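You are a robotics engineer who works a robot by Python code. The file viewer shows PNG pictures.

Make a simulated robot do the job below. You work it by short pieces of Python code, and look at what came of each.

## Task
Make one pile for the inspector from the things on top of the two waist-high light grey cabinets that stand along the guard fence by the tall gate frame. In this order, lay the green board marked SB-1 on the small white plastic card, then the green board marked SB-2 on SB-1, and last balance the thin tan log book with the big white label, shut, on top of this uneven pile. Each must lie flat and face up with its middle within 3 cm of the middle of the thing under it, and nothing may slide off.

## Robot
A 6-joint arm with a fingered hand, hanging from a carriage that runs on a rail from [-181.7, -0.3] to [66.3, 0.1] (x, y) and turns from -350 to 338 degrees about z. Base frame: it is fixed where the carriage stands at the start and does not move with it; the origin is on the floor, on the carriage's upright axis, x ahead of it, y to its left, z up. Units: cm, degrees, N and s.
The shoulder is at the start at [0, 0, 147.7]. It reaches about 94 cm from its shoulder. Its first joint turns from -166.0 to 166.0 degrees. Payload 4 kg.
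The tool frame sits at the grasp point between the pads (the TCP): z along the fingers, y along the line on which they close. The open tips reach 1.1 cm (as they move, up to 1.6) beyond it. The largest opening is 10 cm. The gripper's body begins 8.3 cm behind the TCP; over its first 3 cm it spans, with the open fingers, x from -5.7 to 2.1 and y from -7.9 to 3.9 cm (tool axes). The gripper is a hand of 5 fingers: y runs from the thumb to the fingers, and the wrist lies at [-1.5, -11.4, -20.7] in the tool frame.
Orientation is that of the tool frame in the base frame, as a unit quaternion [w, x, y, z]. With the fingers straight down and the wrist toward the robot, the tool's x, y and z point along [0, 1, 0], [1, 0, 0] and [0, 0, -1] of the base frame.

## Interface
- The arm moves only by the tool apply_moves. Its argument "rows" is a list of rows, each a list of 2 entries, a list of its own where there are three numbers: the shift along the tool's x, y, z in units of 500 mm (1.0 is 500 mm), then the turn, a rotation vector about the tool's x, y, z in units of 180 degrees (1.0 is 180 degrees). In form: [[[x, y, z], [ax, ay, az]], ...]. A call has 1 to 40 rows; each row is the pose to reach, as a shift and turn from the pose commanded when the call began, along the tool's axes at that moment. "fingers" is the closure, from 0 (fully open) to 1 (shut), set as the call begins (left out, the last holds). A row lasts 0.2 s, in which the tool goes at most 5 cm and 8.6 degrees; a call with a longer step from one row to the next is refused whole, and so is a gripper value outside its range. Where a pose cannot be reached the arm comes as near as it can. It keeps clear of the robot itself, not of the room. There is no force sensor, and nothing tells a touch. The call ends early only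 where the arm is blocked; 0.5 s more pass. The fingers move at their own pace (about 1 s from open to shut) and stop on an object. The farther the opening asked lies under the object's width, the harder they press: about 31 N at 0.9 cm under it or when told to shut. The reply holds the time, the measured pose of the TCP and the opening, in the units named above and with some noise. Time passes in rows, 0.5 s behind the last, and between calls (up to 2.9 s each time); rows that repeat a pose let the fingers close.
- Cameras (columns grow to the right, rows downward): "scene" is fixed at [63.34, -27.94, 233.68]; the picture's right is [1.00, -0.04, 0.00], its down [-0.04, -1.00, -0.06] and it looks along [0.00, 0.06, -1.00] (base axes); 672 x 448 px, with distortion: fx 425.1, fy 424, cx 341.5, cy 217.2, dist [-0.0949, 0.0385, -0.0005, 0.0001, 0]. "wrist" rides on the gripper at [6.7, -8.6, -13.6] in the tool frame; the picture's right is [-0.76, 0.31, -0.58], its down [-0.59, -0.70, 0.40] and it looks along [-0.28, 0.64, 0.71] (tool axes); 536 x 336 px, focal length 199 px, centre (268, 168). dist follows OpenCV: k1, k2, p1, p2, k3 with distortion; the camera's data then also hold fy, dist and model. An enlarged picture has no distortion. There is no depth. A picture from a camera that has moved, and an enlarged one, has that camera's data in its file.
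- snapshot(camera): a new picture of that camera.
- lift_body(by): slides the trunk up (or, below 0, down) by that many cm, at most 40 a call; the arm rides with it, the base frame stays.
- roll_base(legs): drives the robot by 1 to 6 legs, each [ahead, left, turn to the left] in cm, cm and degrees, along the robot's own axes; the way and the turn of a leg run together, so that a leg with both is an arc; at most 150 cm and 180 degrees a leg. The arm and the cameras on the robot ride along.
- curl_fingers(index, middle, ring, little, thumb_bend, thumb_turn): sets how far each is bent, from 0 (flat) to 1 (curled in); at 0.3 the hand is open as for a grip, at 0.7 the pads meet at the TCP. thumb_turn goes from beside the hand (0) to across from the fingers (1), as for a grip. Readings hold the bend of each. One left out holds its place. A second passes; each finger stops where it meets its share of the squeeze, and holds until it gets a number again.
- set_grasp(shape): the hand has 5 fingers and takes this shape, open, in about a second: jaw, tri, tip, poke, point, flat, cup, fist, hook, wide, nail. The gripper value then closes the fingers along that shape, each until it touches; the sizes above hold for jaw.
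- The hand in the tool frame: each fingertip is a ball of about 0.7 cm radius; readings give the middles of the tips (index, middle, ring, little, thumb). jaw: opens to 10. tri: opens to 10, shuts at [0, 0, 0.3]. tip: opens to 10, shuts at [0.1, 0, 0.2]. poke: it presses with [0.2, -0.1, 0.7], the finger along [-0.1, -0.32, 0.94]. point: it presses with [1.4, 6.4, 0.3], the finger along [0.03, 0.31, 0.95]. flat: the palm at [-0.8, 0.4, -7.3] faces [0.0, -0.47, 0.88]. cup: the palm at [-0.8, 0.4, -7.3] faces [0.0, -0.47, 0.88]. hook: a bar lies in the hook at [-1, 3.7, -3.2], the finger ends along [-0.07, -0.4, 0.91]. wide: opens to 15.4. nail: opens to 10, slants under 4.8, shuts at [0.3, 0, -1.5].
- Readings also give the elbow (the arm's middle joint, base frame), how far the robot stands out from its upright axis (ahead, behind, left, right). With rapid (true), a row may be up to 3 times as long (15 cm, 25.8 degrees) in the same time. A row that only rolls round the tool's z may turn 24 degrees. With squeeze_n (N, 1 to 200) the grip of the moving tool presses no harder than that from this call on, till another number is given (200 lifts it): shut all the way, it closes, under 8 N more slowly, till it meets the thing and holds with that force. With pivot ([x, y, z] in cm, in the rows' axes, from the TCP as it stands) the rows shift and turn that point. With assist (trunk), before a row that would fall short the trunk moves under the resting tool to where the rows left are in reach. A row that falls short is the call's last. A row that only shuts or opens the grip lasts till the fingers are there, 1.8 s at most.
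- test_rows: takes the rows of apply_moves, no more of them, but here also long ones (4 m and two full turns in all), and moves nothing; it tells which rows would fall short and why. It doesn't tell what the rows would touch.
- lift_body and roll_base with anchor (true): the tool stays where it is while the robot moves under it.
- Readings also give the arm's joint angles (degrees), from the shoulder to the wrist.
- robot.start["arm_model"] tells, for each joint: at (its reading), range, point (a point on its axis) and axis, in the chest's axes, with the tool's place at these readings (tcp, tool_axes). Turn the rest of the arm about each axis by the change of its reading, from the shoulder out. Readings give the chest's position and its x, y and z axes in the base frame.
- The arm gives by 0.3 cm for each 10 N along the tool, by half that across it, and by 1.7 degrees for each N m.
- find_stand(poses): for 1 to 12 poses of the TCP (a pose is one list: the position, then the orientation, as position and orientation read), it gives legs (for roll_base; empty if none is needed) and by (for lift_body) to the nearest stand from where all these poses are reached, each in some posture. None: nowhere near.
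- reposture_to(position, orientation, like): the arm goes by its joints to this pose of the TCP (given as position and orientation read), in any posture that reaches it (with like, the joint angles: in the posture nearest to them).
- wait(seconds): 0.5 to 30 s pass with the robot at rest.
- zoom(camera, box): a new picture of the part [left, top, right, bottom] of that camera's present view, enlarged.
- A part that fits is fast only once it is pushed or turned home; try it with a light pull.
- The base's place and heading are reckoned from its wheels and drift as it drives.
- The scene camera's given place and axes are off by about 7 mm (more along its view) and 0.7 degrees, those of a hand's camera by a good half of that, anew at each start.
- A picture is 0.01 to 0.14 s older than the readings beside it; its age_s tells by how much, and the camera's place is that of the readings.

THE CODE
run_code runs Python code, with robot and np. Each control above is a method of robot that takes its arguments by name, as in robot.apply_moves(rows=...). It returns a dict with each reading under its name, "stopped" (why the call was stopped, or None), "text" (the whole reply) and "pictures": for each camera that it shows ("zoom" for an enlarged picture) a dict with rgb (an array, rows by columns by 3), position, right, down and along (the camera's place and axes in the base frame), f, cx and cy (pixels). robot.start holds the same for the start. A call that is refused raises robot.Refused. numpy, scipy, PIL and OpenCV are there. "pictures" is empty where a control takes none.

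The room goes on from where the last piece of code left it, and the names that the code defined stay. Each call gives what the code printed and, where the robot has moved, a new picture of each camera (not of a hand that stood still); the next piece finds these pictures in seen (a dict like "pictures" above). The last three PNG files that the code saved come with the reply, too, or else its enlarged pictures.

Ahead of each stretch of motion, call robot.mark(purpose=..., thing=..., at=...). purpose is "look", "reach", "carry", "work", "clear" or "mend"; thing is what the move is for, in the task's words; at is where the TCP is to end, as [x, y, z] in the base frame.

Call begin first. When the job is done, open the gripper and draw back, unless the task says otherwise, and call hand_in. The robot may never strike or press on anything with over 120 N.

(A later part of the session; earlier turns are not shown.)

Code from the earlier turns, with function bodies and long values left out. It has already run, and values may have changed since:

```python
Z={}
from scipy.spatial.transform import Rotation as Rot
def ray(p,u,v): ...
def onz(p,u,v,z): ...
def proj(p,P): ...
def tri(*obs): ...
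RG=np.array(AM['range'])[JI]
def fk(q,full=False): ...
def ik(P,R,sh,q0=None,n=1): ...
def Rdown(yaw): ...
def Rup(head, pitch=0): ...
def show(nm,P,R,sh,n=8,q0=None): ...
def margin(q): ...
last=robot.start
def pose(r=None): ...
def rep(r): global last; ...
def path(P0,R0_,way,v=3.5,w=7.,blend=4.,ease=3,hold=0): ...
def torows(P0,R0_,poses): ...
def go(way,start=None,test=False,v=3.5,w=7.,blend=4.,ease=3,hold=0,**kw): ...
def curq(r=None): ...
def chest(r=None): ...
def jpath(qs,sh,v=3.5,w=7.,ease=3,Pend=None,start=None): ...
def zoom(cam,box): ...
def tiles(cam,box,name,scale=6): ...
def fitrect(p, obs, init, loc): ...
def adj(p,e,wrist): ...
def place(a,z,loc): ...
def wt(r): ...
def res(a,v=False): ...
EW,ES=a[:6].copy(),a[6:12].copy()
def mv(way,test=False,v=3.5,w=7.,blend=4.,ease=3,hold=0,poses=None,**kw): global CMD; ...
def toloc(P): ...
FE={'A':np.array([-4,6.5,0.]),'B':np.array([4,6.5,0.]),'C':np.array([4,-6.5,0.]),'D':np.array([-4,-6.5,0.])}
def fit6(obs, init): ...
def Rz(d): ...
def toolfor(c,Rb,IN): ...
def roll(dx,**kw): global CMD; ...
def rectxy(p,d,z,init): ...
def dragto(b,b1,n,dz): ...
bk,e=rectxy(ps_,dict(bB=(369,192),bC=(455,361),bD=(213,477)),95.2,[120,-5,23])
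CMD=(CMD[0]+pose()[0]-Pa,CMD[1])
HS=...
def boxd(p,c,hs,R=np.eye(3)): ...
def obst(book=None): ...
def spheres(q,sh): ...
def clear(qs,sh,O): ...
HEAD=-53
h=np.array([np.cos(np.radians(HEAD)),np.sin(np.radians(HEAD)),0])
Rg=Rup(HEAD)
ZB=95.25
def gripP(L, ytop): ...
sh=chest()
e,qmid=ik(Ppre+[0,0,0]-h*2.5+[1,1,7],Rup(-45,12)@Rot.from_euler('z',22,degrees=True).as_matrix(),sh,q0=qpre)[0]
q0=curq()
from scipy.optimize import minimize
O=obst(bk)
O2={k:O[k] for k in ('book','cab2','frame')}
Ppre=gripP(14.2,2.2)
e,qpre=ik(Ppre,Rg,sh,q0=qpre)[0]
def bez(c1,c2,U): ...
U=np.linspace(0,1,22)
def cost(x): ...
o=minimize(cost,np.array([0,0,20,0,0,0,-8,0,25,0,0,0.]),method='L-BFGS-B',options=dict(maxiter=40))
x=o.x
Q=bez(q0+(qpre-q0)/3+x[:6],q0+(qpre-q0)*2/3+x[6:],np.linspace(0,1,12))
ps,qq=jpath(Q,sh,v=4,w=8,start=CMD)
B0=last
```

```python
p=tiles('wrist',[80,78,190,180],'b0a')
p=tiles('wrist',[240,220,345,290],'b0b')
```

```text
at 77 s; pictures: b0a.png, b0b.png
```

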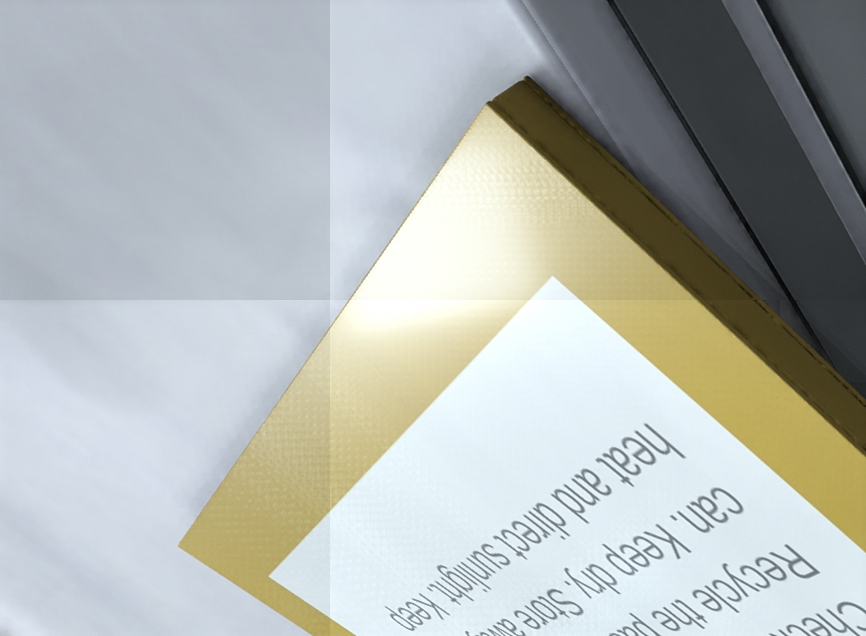

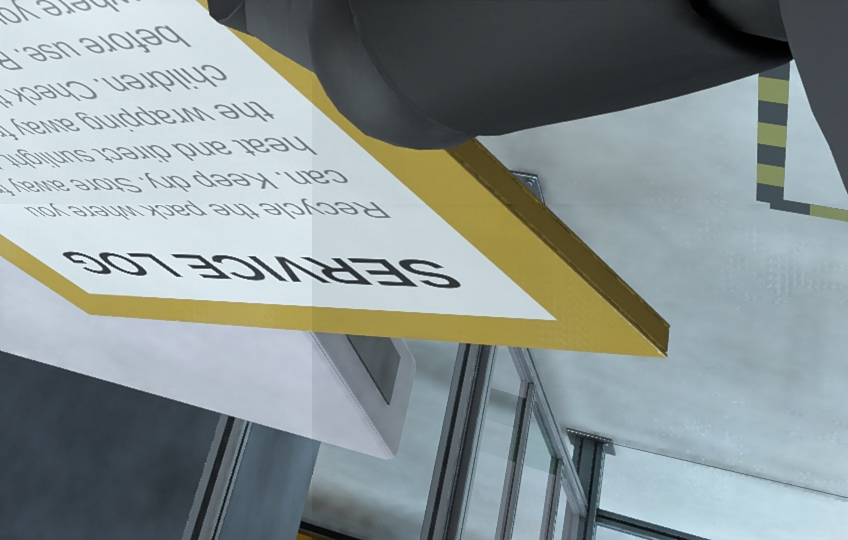

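```python
pa=adj(Z['b0a'],EW,1);pb=adj(Z['b0b'],EW,1)
cb,Rbk,e=fit6([(pa,dict(bA=(488,102),bD=(178,546))),(pb,dict(bB=(667,356),bC=(89,314)))],[119.7,-5.9,95.2,0,0,.4])
print(cb,Rot.from_matrix(Rbk).as_euler('xyz',degrees=True),e)
for t in (.7,.8,.9): print(t,proj(pa,cb+Rbk@(FE['bA']-[0,0,t])),'obs (527,76)',proj(pb,cb+Rbk@(FE['bB']-[0,0,t])),'obs (669,326)')
# label corners, for later
for k,(p_,u) in dict(lA=(pa,(553,276)),lD=(pa,(269,576)),lB=(pb,(556,320)),lC=(pb,(88,293))).items():
    o,d=ray(p_,*u);n=Rbk[:,2];X=o+d*((cb-o)@n)/(d@n);FE[k]=Rbk.T@(X-cb);print(k,FE[k])
ps_=adj(Z['b0s'],ES,0)
print(rectxy(ps_,dict(bA=(158,334),bB=(396,222),bC=(484,391),bD=(242,506)),95.2,[120,-5,23]))
P,R=pose(B0);print('book mid in tool',R.T@(cb-P))
print('tips px',proj(adj(Z['b0w'],EW,1),wt(B0)[[0,1,4]]))
```

```text
[119.7   -6.29  95.22] [-0.09  0.17 23.36] [ 0.   0.1 -0.3 -0.4 -0.3 -0.1  0.8  0.4]
0.7 [[525.25  77.08]] obs (527,76) [[669.36 326.67]] obs (669,326)
0.8 [[530.39  73.62]] obs (527,76) [[669.74 322.56]] obs (669,326)
0.9 [[535.5   70.19]] obs (527,76) [[670.11 318.47]] obs (669,326)
lA [-13.75   9.02   0.  ]
lD [-13.75  -9.12  -0.  ]
lB [13.87  8.99 -0.  ]
lC [13.77 -9.19 -0.  ]
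(array([119.63,  -5.93,  23.41]), array([-1.5,  0.4,  1.7, -1.7,  0.3,  0.2, -0.4,  1. ]))
book mid in tool [ 0.16  2.28 14.9 ]
tips px [[512.9  266.86]
 [582.29 330.69]
 [479.26 443.68]]
at 77 s; pictures: none, as the robot has not moved
```

```python
com=np.array([119.66,-6.05,0])
Pg=com-h*9.0+Rg[:,0]*0.55;Pg[2]=97.2;print(Pg)
robot.mark(purpose='reach',thing='log book',at=Pg.tolist())
ps=path(*CMD,[(Pg-h*1.2+[0,0,.25],Rg),(Pg,Rg)],v=1.4,ease=2,blend=.6)
mv(None,poses=ps,test=True)
r=mv(None,poses=ps)
B1=last
p=tiles('wrist',[200,120,340,250],'b1w')
p=tiles('scene',[430,85,590,235],'b1s',scale=4)
```

```text
[113.8    0.81  97.2 ]
6 every row is in reach
fingertips at the last pose, as now bent (base frame): [[113.4, 0.4, 92.0], [114.9, 1.2, 91.9], [115.9, 2.5, 91.5], [116.0, 5.2, 92.0], [113.0, 1.2, 96.1]]
t 78.1 P [113.73   0.85  97.1 ] x [-0.798, -0.602, -0.004] y [0.004, 0.0, -1.0] z [0.602, -0.798, 0.003] w 2.77 stopped None
  q [-37.2, 20.9, 0.0, 45.2, 72.9, -33.2, -150.8] base [66.27, 0.2, -0.1] chest [66.02, 0.04, 156.4] out [51.1, 9.9, 29.1, 11.6]
  bend [0.33, 0.33, 0.3, 0.3, 0.87, 1.0] tips [[0.64, 5.23, 0.16], [-1.18, 5.33, 0.43], [-2.68, 5.66, -0.01], [-4.37, 5.21, -2.05], [0.46, 1.04, -0.76]]
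  rows 6 off [-0.07  0.04 -0.1 ] rot off [ 0.   -0.26  0.02]
at 78 s; pictures: scene, wrist, b1w.png, b1s.png
```

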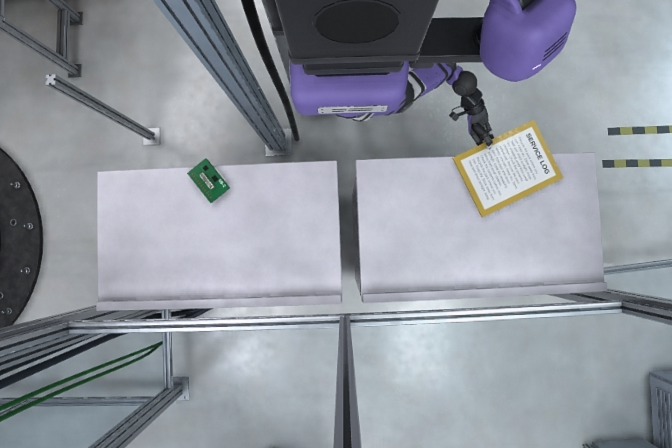

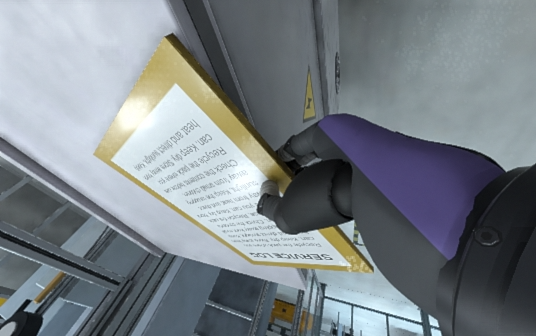

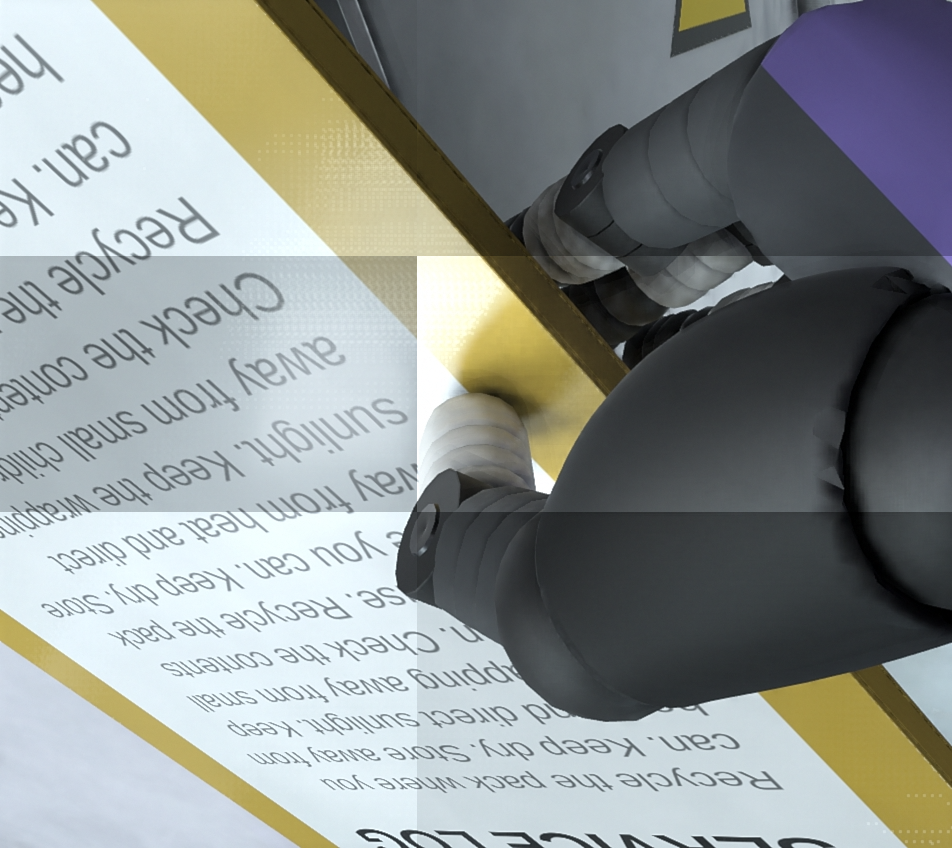

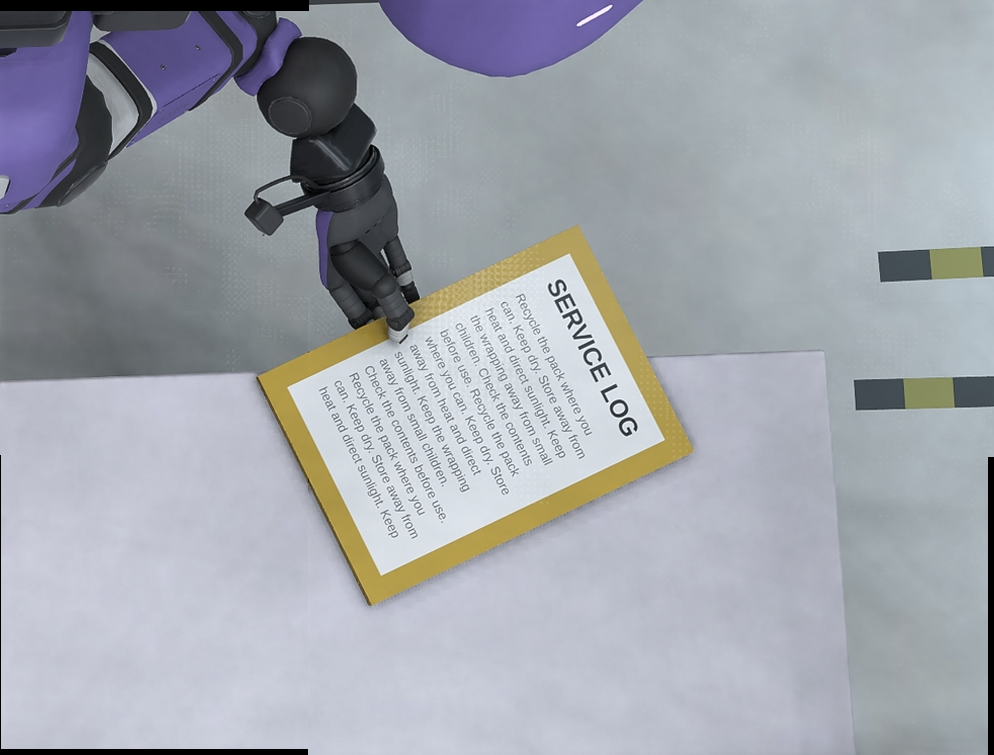

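```python
r=rep(robot.curl_fingers(index=0.6,middle=0.575,ring=0.545))
B2=last
p=tiles('wrist',[200,120,340,250],'b2w')
```

```text
t 79.3 P [113.76   0.82  97.05] x [-0.798, -0.603, -0.0] y [-0.0, 0.001, -1.0] z [0.603, -0.798, -0.001] w 0.64 stopped None
  q [-37.2, 20.9, 0.0, 45.2, 72.9, -33.4, -150.9] base [66.27, 0.2, -0.1] chest [66.01, 0.04, 156.4] out [51.2, 9.9, 29.1, 11.6]
  bend [0.56, 0.57, 0.46, 0.3, 0.84, 1.0] tips [[0.61, 2.32, 0.34], [-1.08, 2.36, 0.34], [-2.76, 3.64, 0.32], [-4.37, 5.21, -2.05], [0.43, 0.52, -0.71]]
at 79 s; pictures: scene, wrist, b2w.png
```

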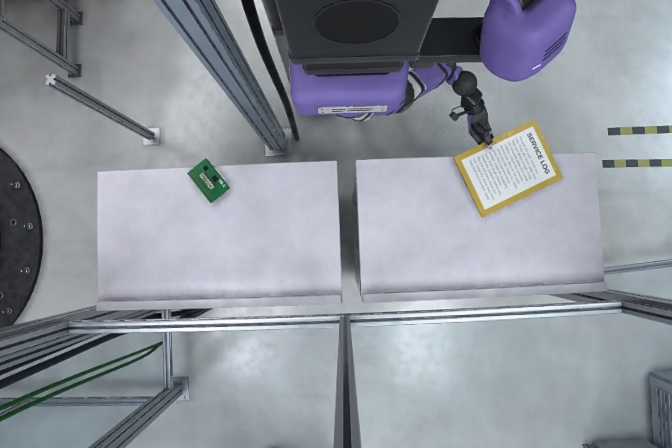

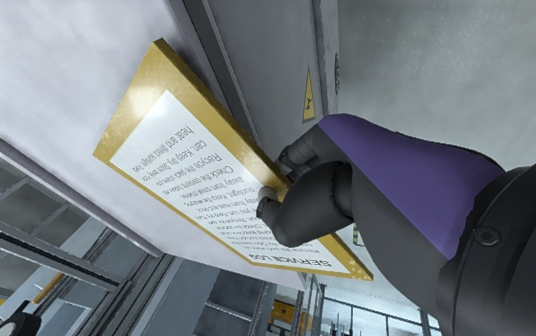

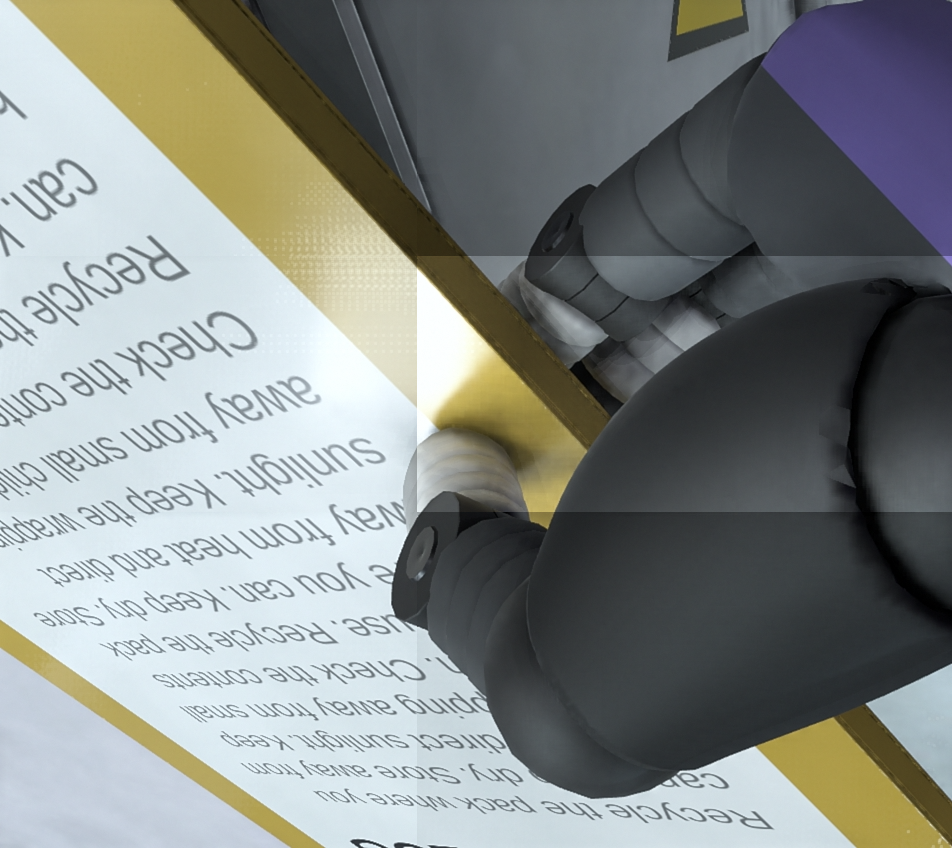

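```python
P0,Rc0=CMD
robot.mark(purpose='carry',thing='log book',at=[14.3,0.2,98.4])
ps=[(P0+[0,0,z]+h*z*.25,Rc0) for z in (0.2,0.7,1.5,2.4,3.2,3.8,4.0)]
mv(None,poses=ps,test=True)
r=mv(None,poses=ps)
B3=last
p=tiles('wrist',[70,20,190,180],'b3a')
p=tiles('wrist',[230,220,390,300],'b3b')
p=tiles('scene',[435,90,595,235],'b3s',scale=4)
```

```text
7 every row is in reach
fingertips at the last pose, as now bent (base frame): [[114.1, -0.6, 98.9], [115.5, 0.4, 98.9], [116.7, 1.6, 97.6], [116.6, 4.4, 96.0], [113.6, 0.3, 100.7]]
t 81.2 P [114.29  -0.08 101.16] x [-0.797, -0.604, -0.004] y [0.001, 0.006, -1.0] z [0.604, -0.797, -0.004] w 0.73 stopped None
  q [-35.9, 18.4, 0.0, 58.7, 78.9, -35.8, -163.8] base [66.27, 0.2, -0.1] chest [66.01, 0.05, 156.4] out [51.7, 9.9, 28.6, 11.6]
  bend [0.54, 0.55, 0.54, 0.3, 0.79, 1.0] tips [[0.58, 2.51, 0.42], [-1.07, 2.49, 0.51], [-2.71, 2.68, -0.05], [-4.37, 5.21, -2.05], [0.25, 0.51, -0.37]]
  rows 7 off [-0.12 -0.09 -0.04] rot off [ 0.36 -0.05  0.13]
at 81 s; pictures: scene, wrist, b3a.png, b3b.png, b3s.png
```

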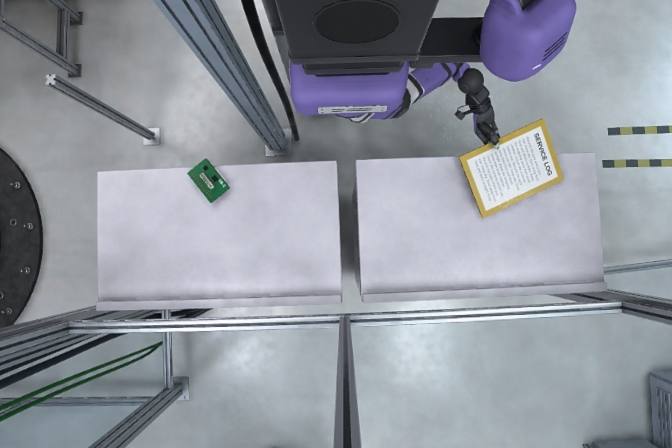

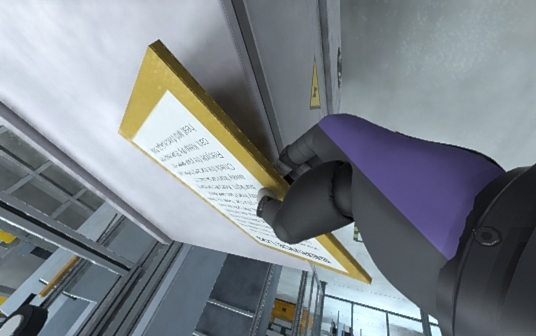

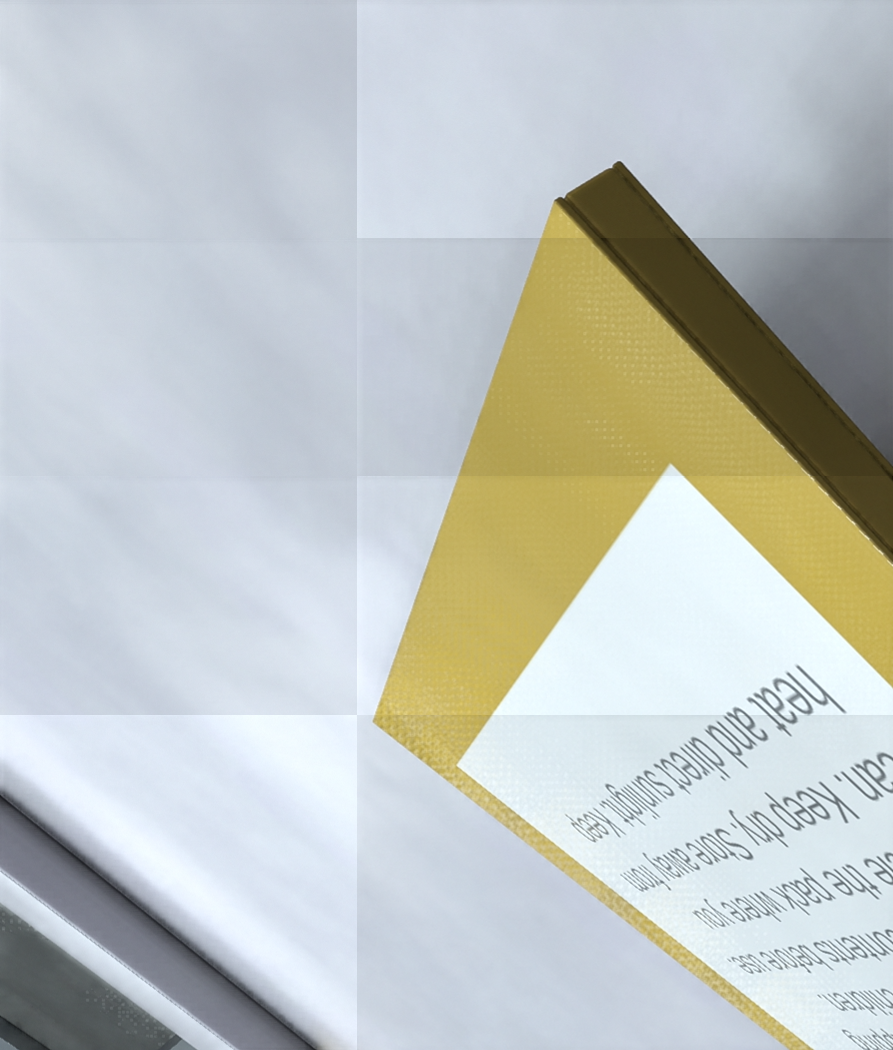

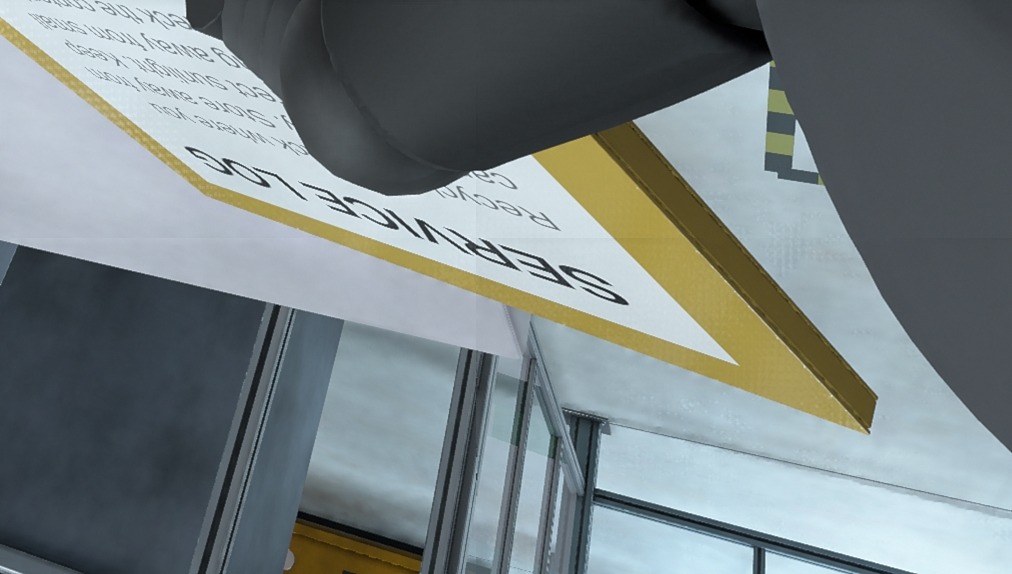

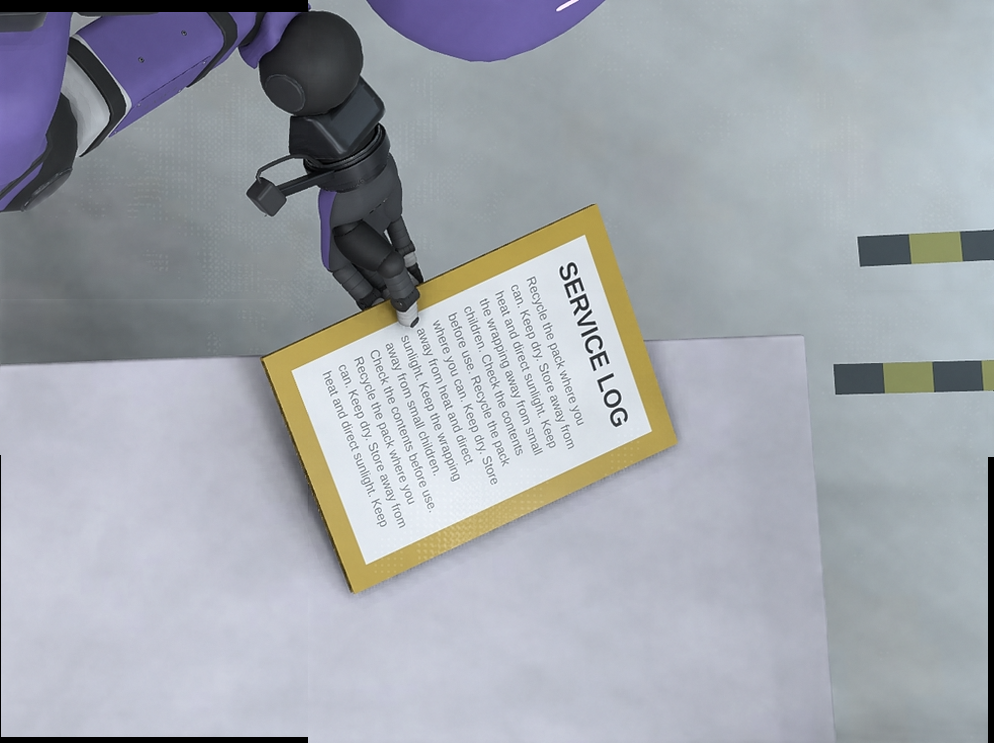

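```python
def bookfit(obs,r,init):
    cb,Rbk,e=fit6([(adj(Z[k],EW,1),d) for k,d in obs],init)
    P,R=pose(r);C=np.array([FE[k] for k in ('bA','bB','bC','bD')])@Rbk.T+cb
    print('mid',cb,'euler',Rot.from_matrix(Rbk).as_euler('xyz',degrees=True),'res',e);print('corner z',C[:,2])
    IN=(R.T@(cb-P),R.T@Rbk);n=IN[1][:,2]
    print('in tool',IN[0],'droop %.1f roll %.1f'%(np.degrees(np.arctan2(n[2],-n[1])),np.degrees(np.arctan2(n[0],-n[1]))))
    print('tips in book',[(Rbk.T@(t-cb)).round(2).tolist() for t in wt(r)[[0,1,2,4]]])
    return cb,Rbk,IN
cb,Rbk,IN3=bookfit([('b3a',dict(bA=(556,199),bD=(373,720),lA=(671,463),lD=(457,765))),('b3b',dict(bB=(869,433),bC=(207,195),lB=(738,365)))],B3,[120,-7,97,0.2,0,.4])
```

```text
mid [120.17  -6.96  97.95] euler [14.    0.06 22.82] res [-0.  -0.2 -0.2  0.5  0.   0.4  0.2 -0.8  0.2  0.4  0.2  0.3 -0.3 -0.5]
corner z [100.64 100.61  95.26  95.29]
in tool [-0.52  3.17  9.05] droop 13.3 roll 3.2
tips in book [[-3.2, 8.01, -1.29], [-1.58, 8.33, -1.34], [-0.13, 9.2, -1.74], [-3.08, 9.31, 0.46]]
at 81 s; pictures: none, as the robot has not moved
```

```python
robot.mark(purpose='mend',thing='log book',at=pose()[0].tolist())
r=rep(robot.curl_fingers(thumb_bend=0.87))
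B4=last
p=tiles('wrist',[70,20,190,180],'b4a')
p=tiles('wrist',[230,220,390,300],'b4b')
p=tiles('wrist',[220,130,340,250],'b4w')
```

```text
t 82.1 P [114.28  -0.07 101.11] x [-0.797, -0.604, -0.003] y [0.003, 0.001, -1.0] z [0.604, -0.797, 0.001] w 0.7 stopped None
  q [-36.1, 18.4, 0.0, 58.3, 78.8, -35.5, -163.4] base [66.27, 0.2, -0.1] chest [66.01, 0.05, 156.4] out [51.7, 9.9, 28.6, 11.6]
  bend [0.52, 0.55, 0.54, 0.3, 0.79, 1.0] tips [[0.62, 2.89, 0.45], [-1.19, 2.46, 0.47], [-2.71, 2.68, -0.05], [-4.37, 5.21, -2.05], [0.49, 1.16, -0.8]]
at 82 s; pictures: scene, wrist, b4a.png, b4b.png, b4w.png
```

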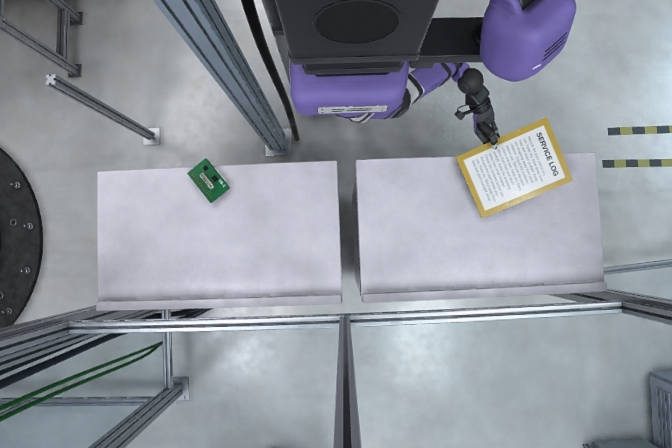

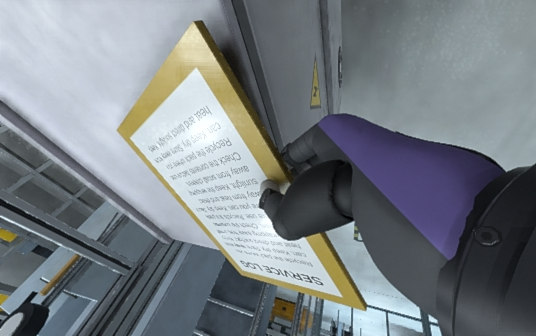

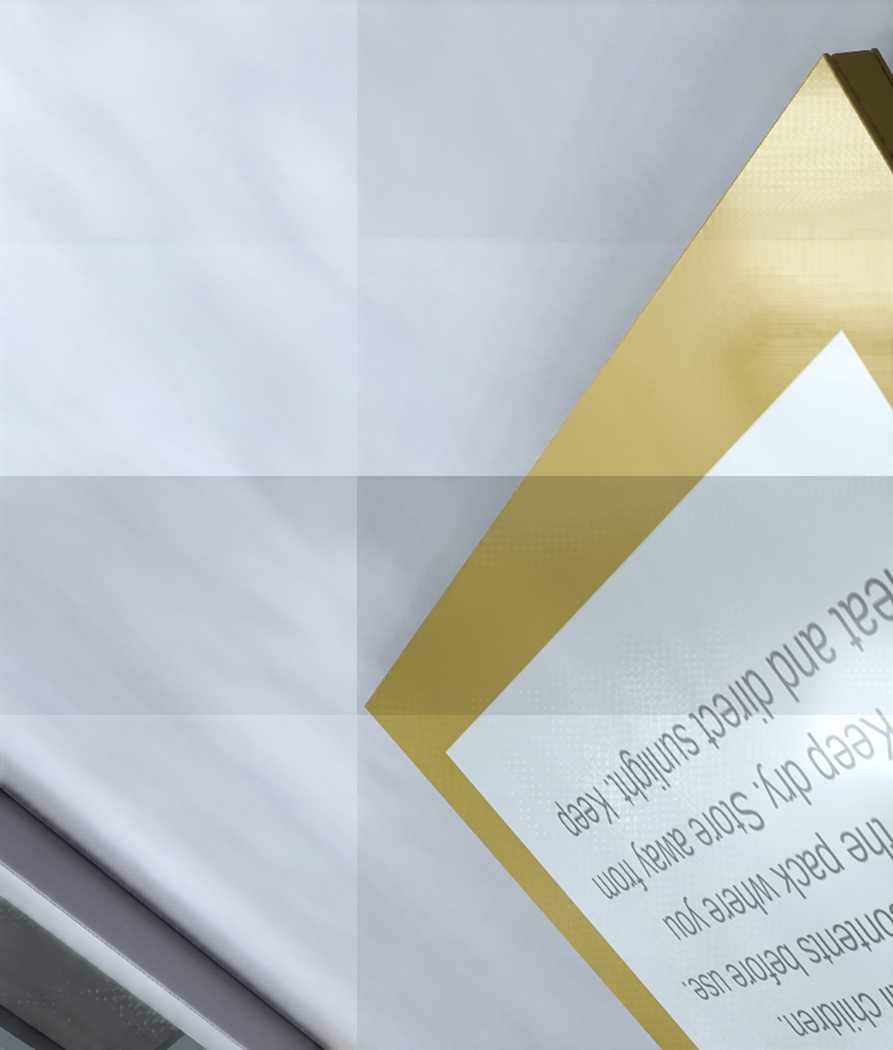

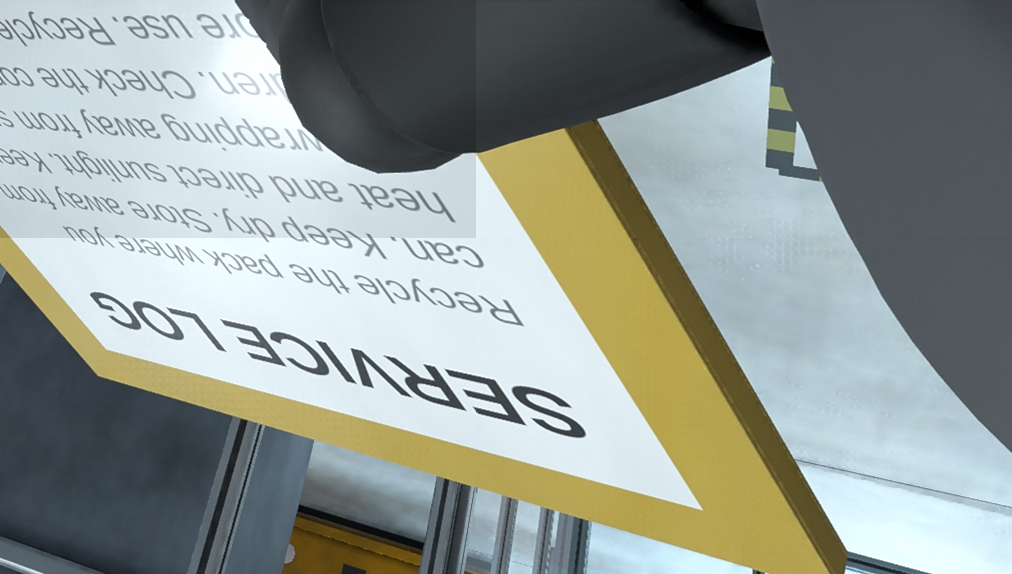

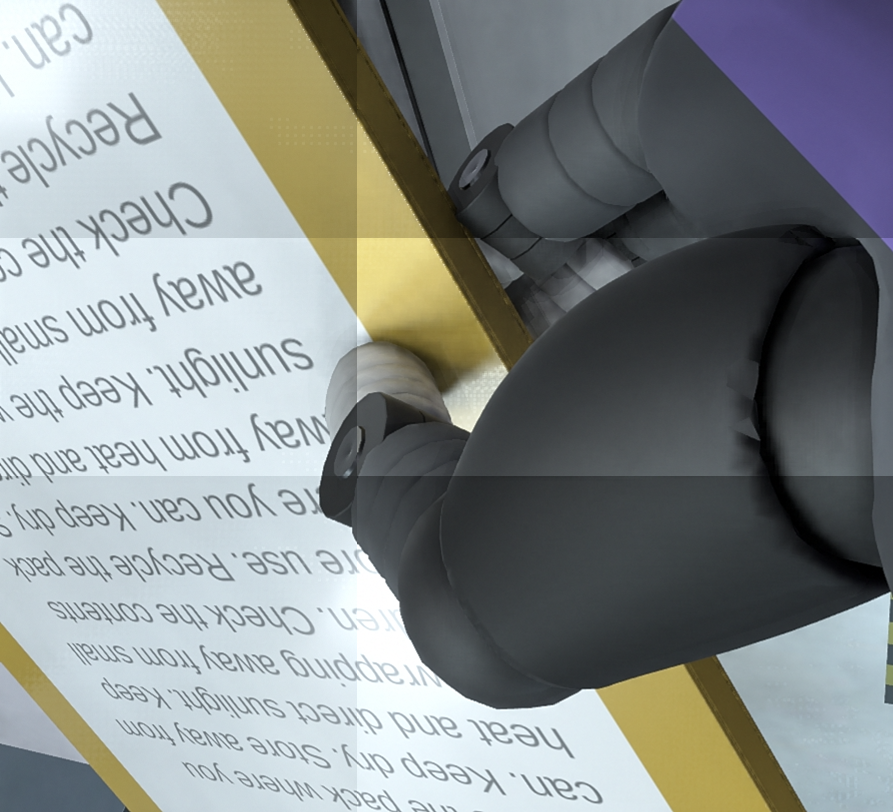

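```python
cb,Rbk,IN4=bookfit([('b4a',dict(bA=(825,54),bD=(365,706),lA=(842,330),lD=(446,751))),('b4b',dict(bC=(97,376),lC=(105,349),lB=(704,510)))],B4,[120,-7,98,0.1,-.2,.4])
```

```text
mid [119.8   -7.26  99.46] euler [  4.9  -11.96  20.79] res [ 0.5 -1.4 -0.4 -0.1 -0.1  0.8  0.2  1.1  2.2  0.2  0.5  0.3 -2.5  0.1]
corner z [ 97.15 103.61 101.77  95.3 ]
in tool [-0.06  1.66  9.06] droop 1.5 roll 12.7
tips in book [[-3.26, 7.99, -1.26], [-1.46, 8.49, -1.24], [-0.22, 9.37, -1.8], [-3.13, 9.37, 0.37]]
at 82 s; pictures: none, as the robot has not moved
```

```python
r=rep(robot.curl_fingers(middle=0.53,ring=0.5))
B5=last
p=tiles('wrist',[70,10,215,180],'b5a')
p=tiles('wrist',[210,225,390,320],'b5b')
```

```text
t 83.3 P [114.27   0.16 101.24] x [-0.798, -0.603, -0.006] y [0.005, 0.003, -1.0] z [0.603, -0.798, 0.0] w 0.77 stopped None
  q [-36.0, 18.4, 0.0, 58.3, 78.8, -35.5, -163.3] base [66.27, 0.2, -0.1] chest [66.01, 0.05, 156.4] out [51.6, 9.9, 28.6, 11.6]
  bend [0.5, 0.5, 0.5, 0.3, 0.81, 1.0] tips [[0.58, 3.1, 0.47], [-1.11, 3.17, 0.35], [-2.73, 3.16, -0.02], [-4.37, 5.21, -2.05], [0.53, 1.35, -0.84]]
at 83 s; pictures: scene, wrist, b5a.png, b5b.png
```

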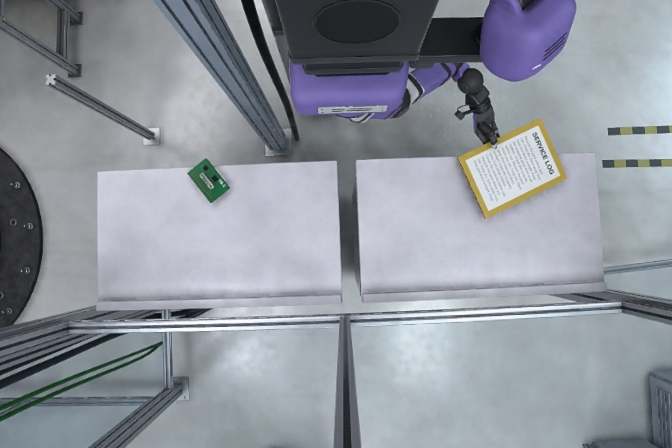

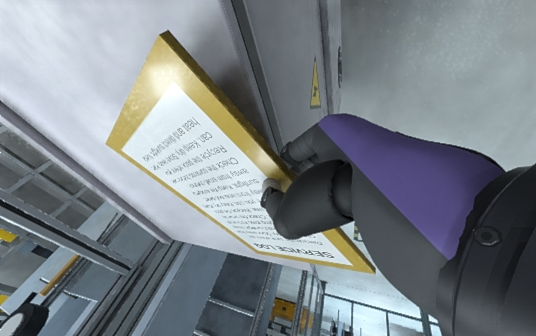

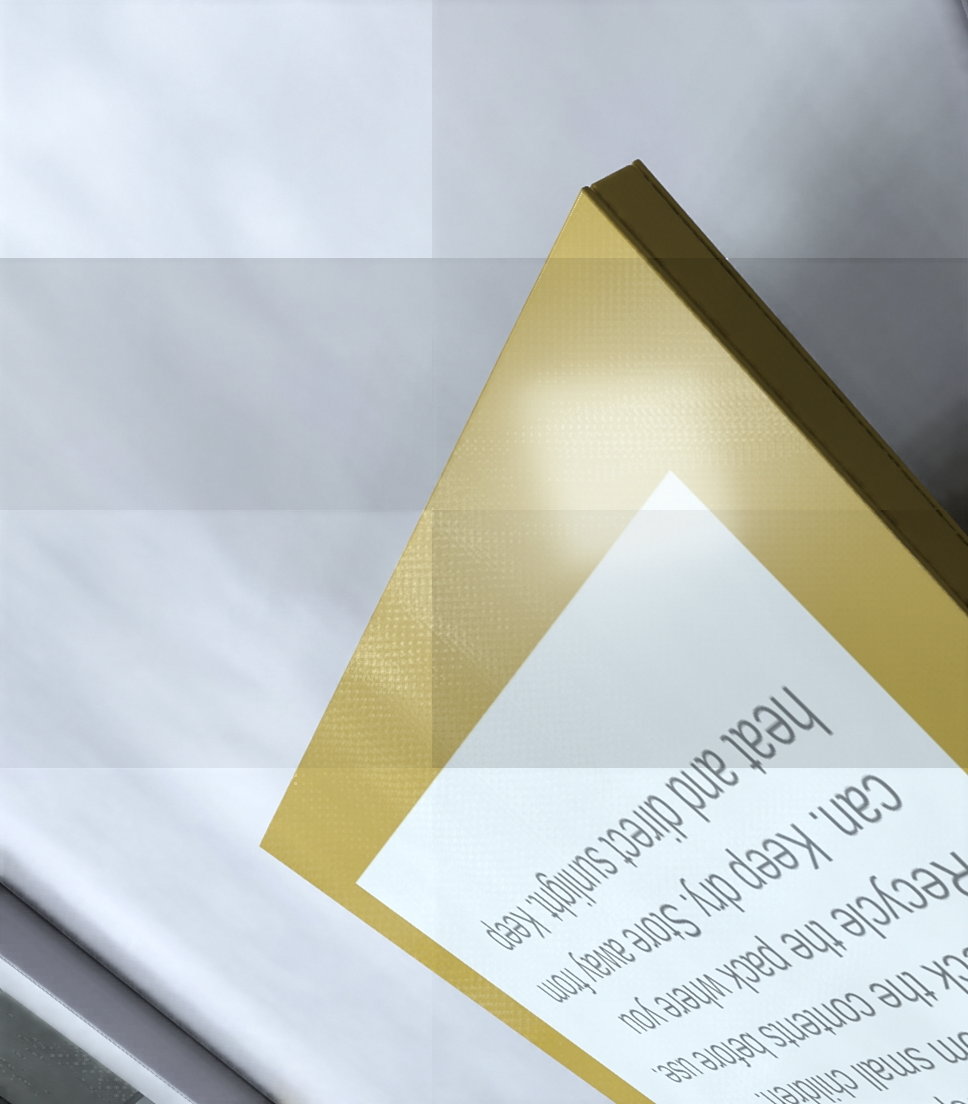

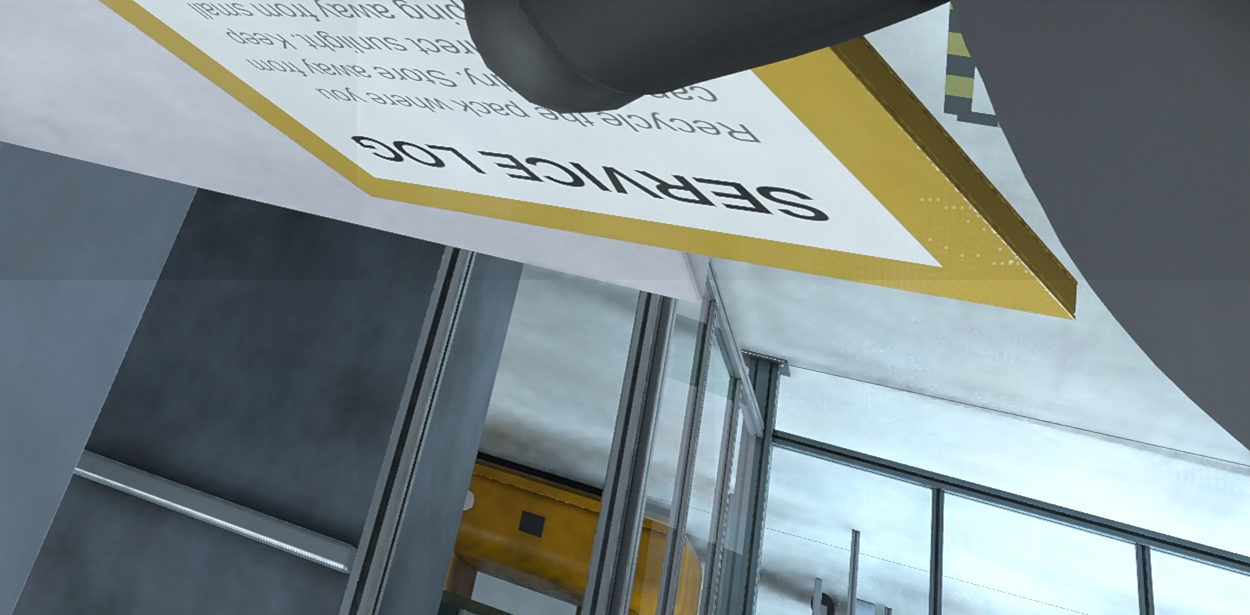

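```python
cb,Rbk,IN5=bookfit([('b5a',dict(bA=(584,187),bD=(259,846),lA=(670,470),lD=(356,883))),('b5b',dict(bB=(1075,319),bC=(369,196),lC=(375,178),lB=(942,266)))],B5,[120,-7,98,0.1,0,.4])
```

```text
mid [120.09  -6.91  98.41] euler [ 5.73  0.43 23.64] res [-0.3 -0.5 -0.  -0.2  0.5  0.6 -0.1 -0.1  0.3 -0.8  2.3  1.  -1.7 -0.7 -0.9  0.7]
corner z [99.63 99.4  97.19 97.43]
in tool [-0.37  2.83  9.15] droop 5.7 roll 0.6
tips in book [[-2.94, 8.15, -1.12], [-1.32, 8.65, -1.22], [0.17, 9.39, -1.26], [-3.22, 9.6, 0.49]]
at 83 s; pictures: none, as the robot has not moved
```

```python
pA=adj(Z['post'],ES,0);print('postA',[onz(pA,*q,0.8)[:2] for q in [(320,385),(387,383)]],'cable',onz(pA,431,343,1)[:2])
sh=chest()
HS=[((0.6,3.1,0.4),.8),((-1.1,3.2,.4),.8),((-2.7,3.2,0),.8),((-4.3,5.3,-2.1),.8),((.5,1.3,-.8),.8),
    ((.8,4.7,-3.2),1.2),((-4.3,5.0,-4.5),1.2),((1,2.8,-8),1.6),((-4.5,2.8,-8),1.6),((0,-3.5,-3.5),1.4),((0,-5.5,-7),2.2),
    ((-1.6,-2,-10.5),4.3),((-1.5,-7.2,-15.1),4.2),((6.7,-8.6,-13.6),2.6)]
def bookcorners(P,R,IN):
    c=P+R@IN[0];Rb=R@IN[1];return np.array([FE[k]-[0,0,.72] for k in ('bA','bB','bC','bD')])@Rb.T+c
for head in (-53,-60):
  for dx,y,z in ((52,-11,106),(54,-10,106),(52,-12,105)):
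    for pitch in (-3,):
        R=Rup(head,pitch);P=np.array([sh[0]+dx,y,z])
        e,q=ik(P,R,sh,q0=curq())[0];S=spheres(q,sh)
        print(head,dx,y,z,'%.1f'%e,q.round(0),'ymax %.1f'%max(c[1]+r for c,r in S),'zmin %.1f'%min(c[2]-r for c,r in S),'book',bookcorners(P,R,IN5).min(0))
```

```text
postA [array([25.19, 23.44]), array([34.19, 23.4 ])] cable [40.27 28.58]
-53 52 -11 106 1.3 [ -20.   15.   69.   70.  -31. -172.] ymax 17.5 zmin 98.7 book [105.17 -34.51 102.38]
-53 54 -10 106 0.7 [ -20.   19.   64.   70.  -31. -172.] ymax 18.3 zmin 99.1 book [107.17 -33.51 102.38]
-53 52 -12 105 0.8 [ -19.   15.   69.   68.  -31. -172.] ymax 16.3 zmin 98.1 book [105.17 -35.51 101.38]
-60 52 -11 106 0.2 [ -21.   21.   63.   77.  -33. -172.] ymax 19.0 zmin 99.5 book [104.86 -33.84 102.38]
-60 54 -10 106 0.0 [ -21.   25.   56.   75.  -32. -169.] ymax 19.8 zmin 99.6 book [106.86 -32.84 102.38]
-60 52 -12 105 0.0 [ -19.   20.   62.   74.  -32. -171.] ymax 17.9 zmin 98.6 book [104.86 -34.84 101.38]
at 83 s; pictures: none, as the robot has not moved
```

```python
for sz in (159,160.5,162):
    print('sz',sz)
    for dx in (42,45,48,51):
        out=[]
        for y,z,pitch in ((0.8,99.6,-6),(0.8,99.6,0),(0.8,103,-6),(-10.5,105.5,-4)):
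            e,q=ik(np.array([dx+(3 if y<0 else 0),y,z]),Rup(-53,pitch),np.array([0,0,sz]),q0=curq())[0]
            out.append('%.1f %s'%(e,q[[2,3,5]].round(0).tolist()))
        print(' ',dx,' | '.join(out))
```

```text
sz 159
  42 0.0 [48.0, 81.0, -148.0] | 0.0 [58.0, 81.0, -155.0] | 1.2 [58.0, 84.0, -157.0] | 0.1 [78.0, 74.0, -172.0]
  45 0.0 [40.0, 77.0, -146.0] | 0.0 [52.0, 77.0, -153.0] | 0.0 [53.0, 83.0, -157.0] | 0.0 [73.0, 71.0, -171.0]
  48 0.0 [30.0, 72.0, -141.0] | 0.0 [44.0, 72.0, -150.0] | 0.0 [46.0, 79.0, -154.0] | 0.0 [66.0, 69.0, -169.0]
  51 0.3 [8.0, 66.0, -131.0] | 0.0 [33.0, 68.0, -146.0] | 0.0 [36.0, 74.0, -150.0] | 0.0 [59.0, 66.0, -167.0]
sz 160.5
  42 0.0 [41.0, 78.0, -143.0] | 0.0 [53.0, 78.0, -150.0] | 0.2 [54.0, 84.0, -154.0] | 0.0 [75.0, 72.0, -169.0]
  45 0.0 [32.0, 74.0, -140.0] | 0.0 [46.0, 74.0, -148.0] | 0.0 [48.0, 80.0, -152.0] | 0.0 [69.0, 70.0, -167.0]
  48 0.0 [13.0, 68.0, -131.0] | 0.0 [38.0, 70.0, -145.0] | 0.0 [40.0, 76.0, -149.0] | 0.0 [62.0, 67.0, -166.0]
  51 1.1 [9.0, 64.0, -130.0] | 0.0 [24.0, 64.0, -139.0] | 0.0 [28.0, 71.0, -143.0] | 0.0 [54.0, 64.0, -163.0]
sz 162
  42 0.0 [33.0, 75.0, -137.0] | 0.0 [48.0, 75.0, -145.0] | 0.0 [49.0, 82.0, -149.0] | 0.0 [71.0, 70.0, -165.0]
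  45 0.0 [20.0, 70.0, -131.0] | 0.0 [40.0, 71.0, -143.0] | 0.0 [42.0, 78.0, -147.0] | 0.0 [65.0, 68.0, -164.0]
  48 0.8 [8.0, 65.0, -127.0] | 0.0 [29.0, 66.0, -139.0] | 0.0 [32.0, 73.0, -143.0] | 0.0 [58.0, 65.0, -162.0]
  51 1.9 [9.0, 63.0, -129.0] | 0.3 [8.0, 60.0, -130.0] | 0.1 [8.0, 66.0, -132.0] | 0.0 [49.0, 62.0, -159.0]
at 83 s; pictures: none, as the robot has not moved
```

```python
robot.mark(purpose='carry',thing='log book',at=[14.2,0.6,99.6])
Pa,Ra=pose()
r=rep(robot.lift_body(by=3.7))
CMD=(CMD[0]+[0,0,pose()[0][2]-Pa[2]],CMD[1])
Pc_=np.array([chest()[0]+48.5,-10.8,105.6])
ps=mv([(Pc_,Rup(-53,-4))],v=2.0,ease=3,test=True)
r=mv(None,poses=ps)
B6=last
p=tiles('wrist',[70,10,215,180],'b6a')
p=tiles('wrist',[210,225,390,320],'b6b')
```

```text
t 84.3 P [114.35  -0.06 104.89] x [-0.798, -0.602, -0.005] y [0.003, 0.005, -1.0] z [0.602, -0.798, -0.003] w 0.77 stopped None
  q [-36.1, 18.3, 0.0, 59.1, 79.3, -35.7, -164.2] base [66.27, 0.2, -0.1] chest [66.0, 0.01, 159.79] out [51.6, 9.9, 28.6, 11.6]
  bend [0.5, 0.5, 0.5, 0.3, 0.81, 1.0] tips [[0.58, 3.1, 0.47], [-1.11, 3.17, 0.35], [-2.73, 3.16, -0.02], [-4.37, 5.21, -2.05], [0.53, 1.35, -0.84]]
9 every row is in reach
fingertips at the last pose, as now bent (base frame): [[114.3, -11.7, 102.6], [115.7, -10.7, 102.5], [116.7, -9.4, 102.5], [116.9, -6.8, 100.2], [113.5, -10.5, 104.3]]
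t 86.6 P [114.54 -10.94 105.56] x [-0.799, -0.601, -0.002] y [0.041, -0.052, -0.998] z [0.6, -0.797, 0.066] w 0.78 stopped None
  q [-22.3, 9.9, 0.0, 70.6, 69.2, -30.1, -169.2] base [66.27, 0.19, -0.1] chest [66.0, 0.01, 159.79] out [52.0, 9.4, 18.5, 12.7]
  bend [0.5, 0.5, 0.5, 0.3, 0.81, 1.0] tips [[0.58, 3.1, 0.47], [-1.11, 3.17, 0.35], [-2.73, 3.16, -0.02], [-4.37, 5.21, -2.05], [0.53, 1.35, -0.84]]
  rows 9 off [ 0.04 -0.14 -0.04] rot off [ 0.22  0.04 -0.02]
at 87 s; pictures: scene, wrist, b6a.png, b6b.png
```

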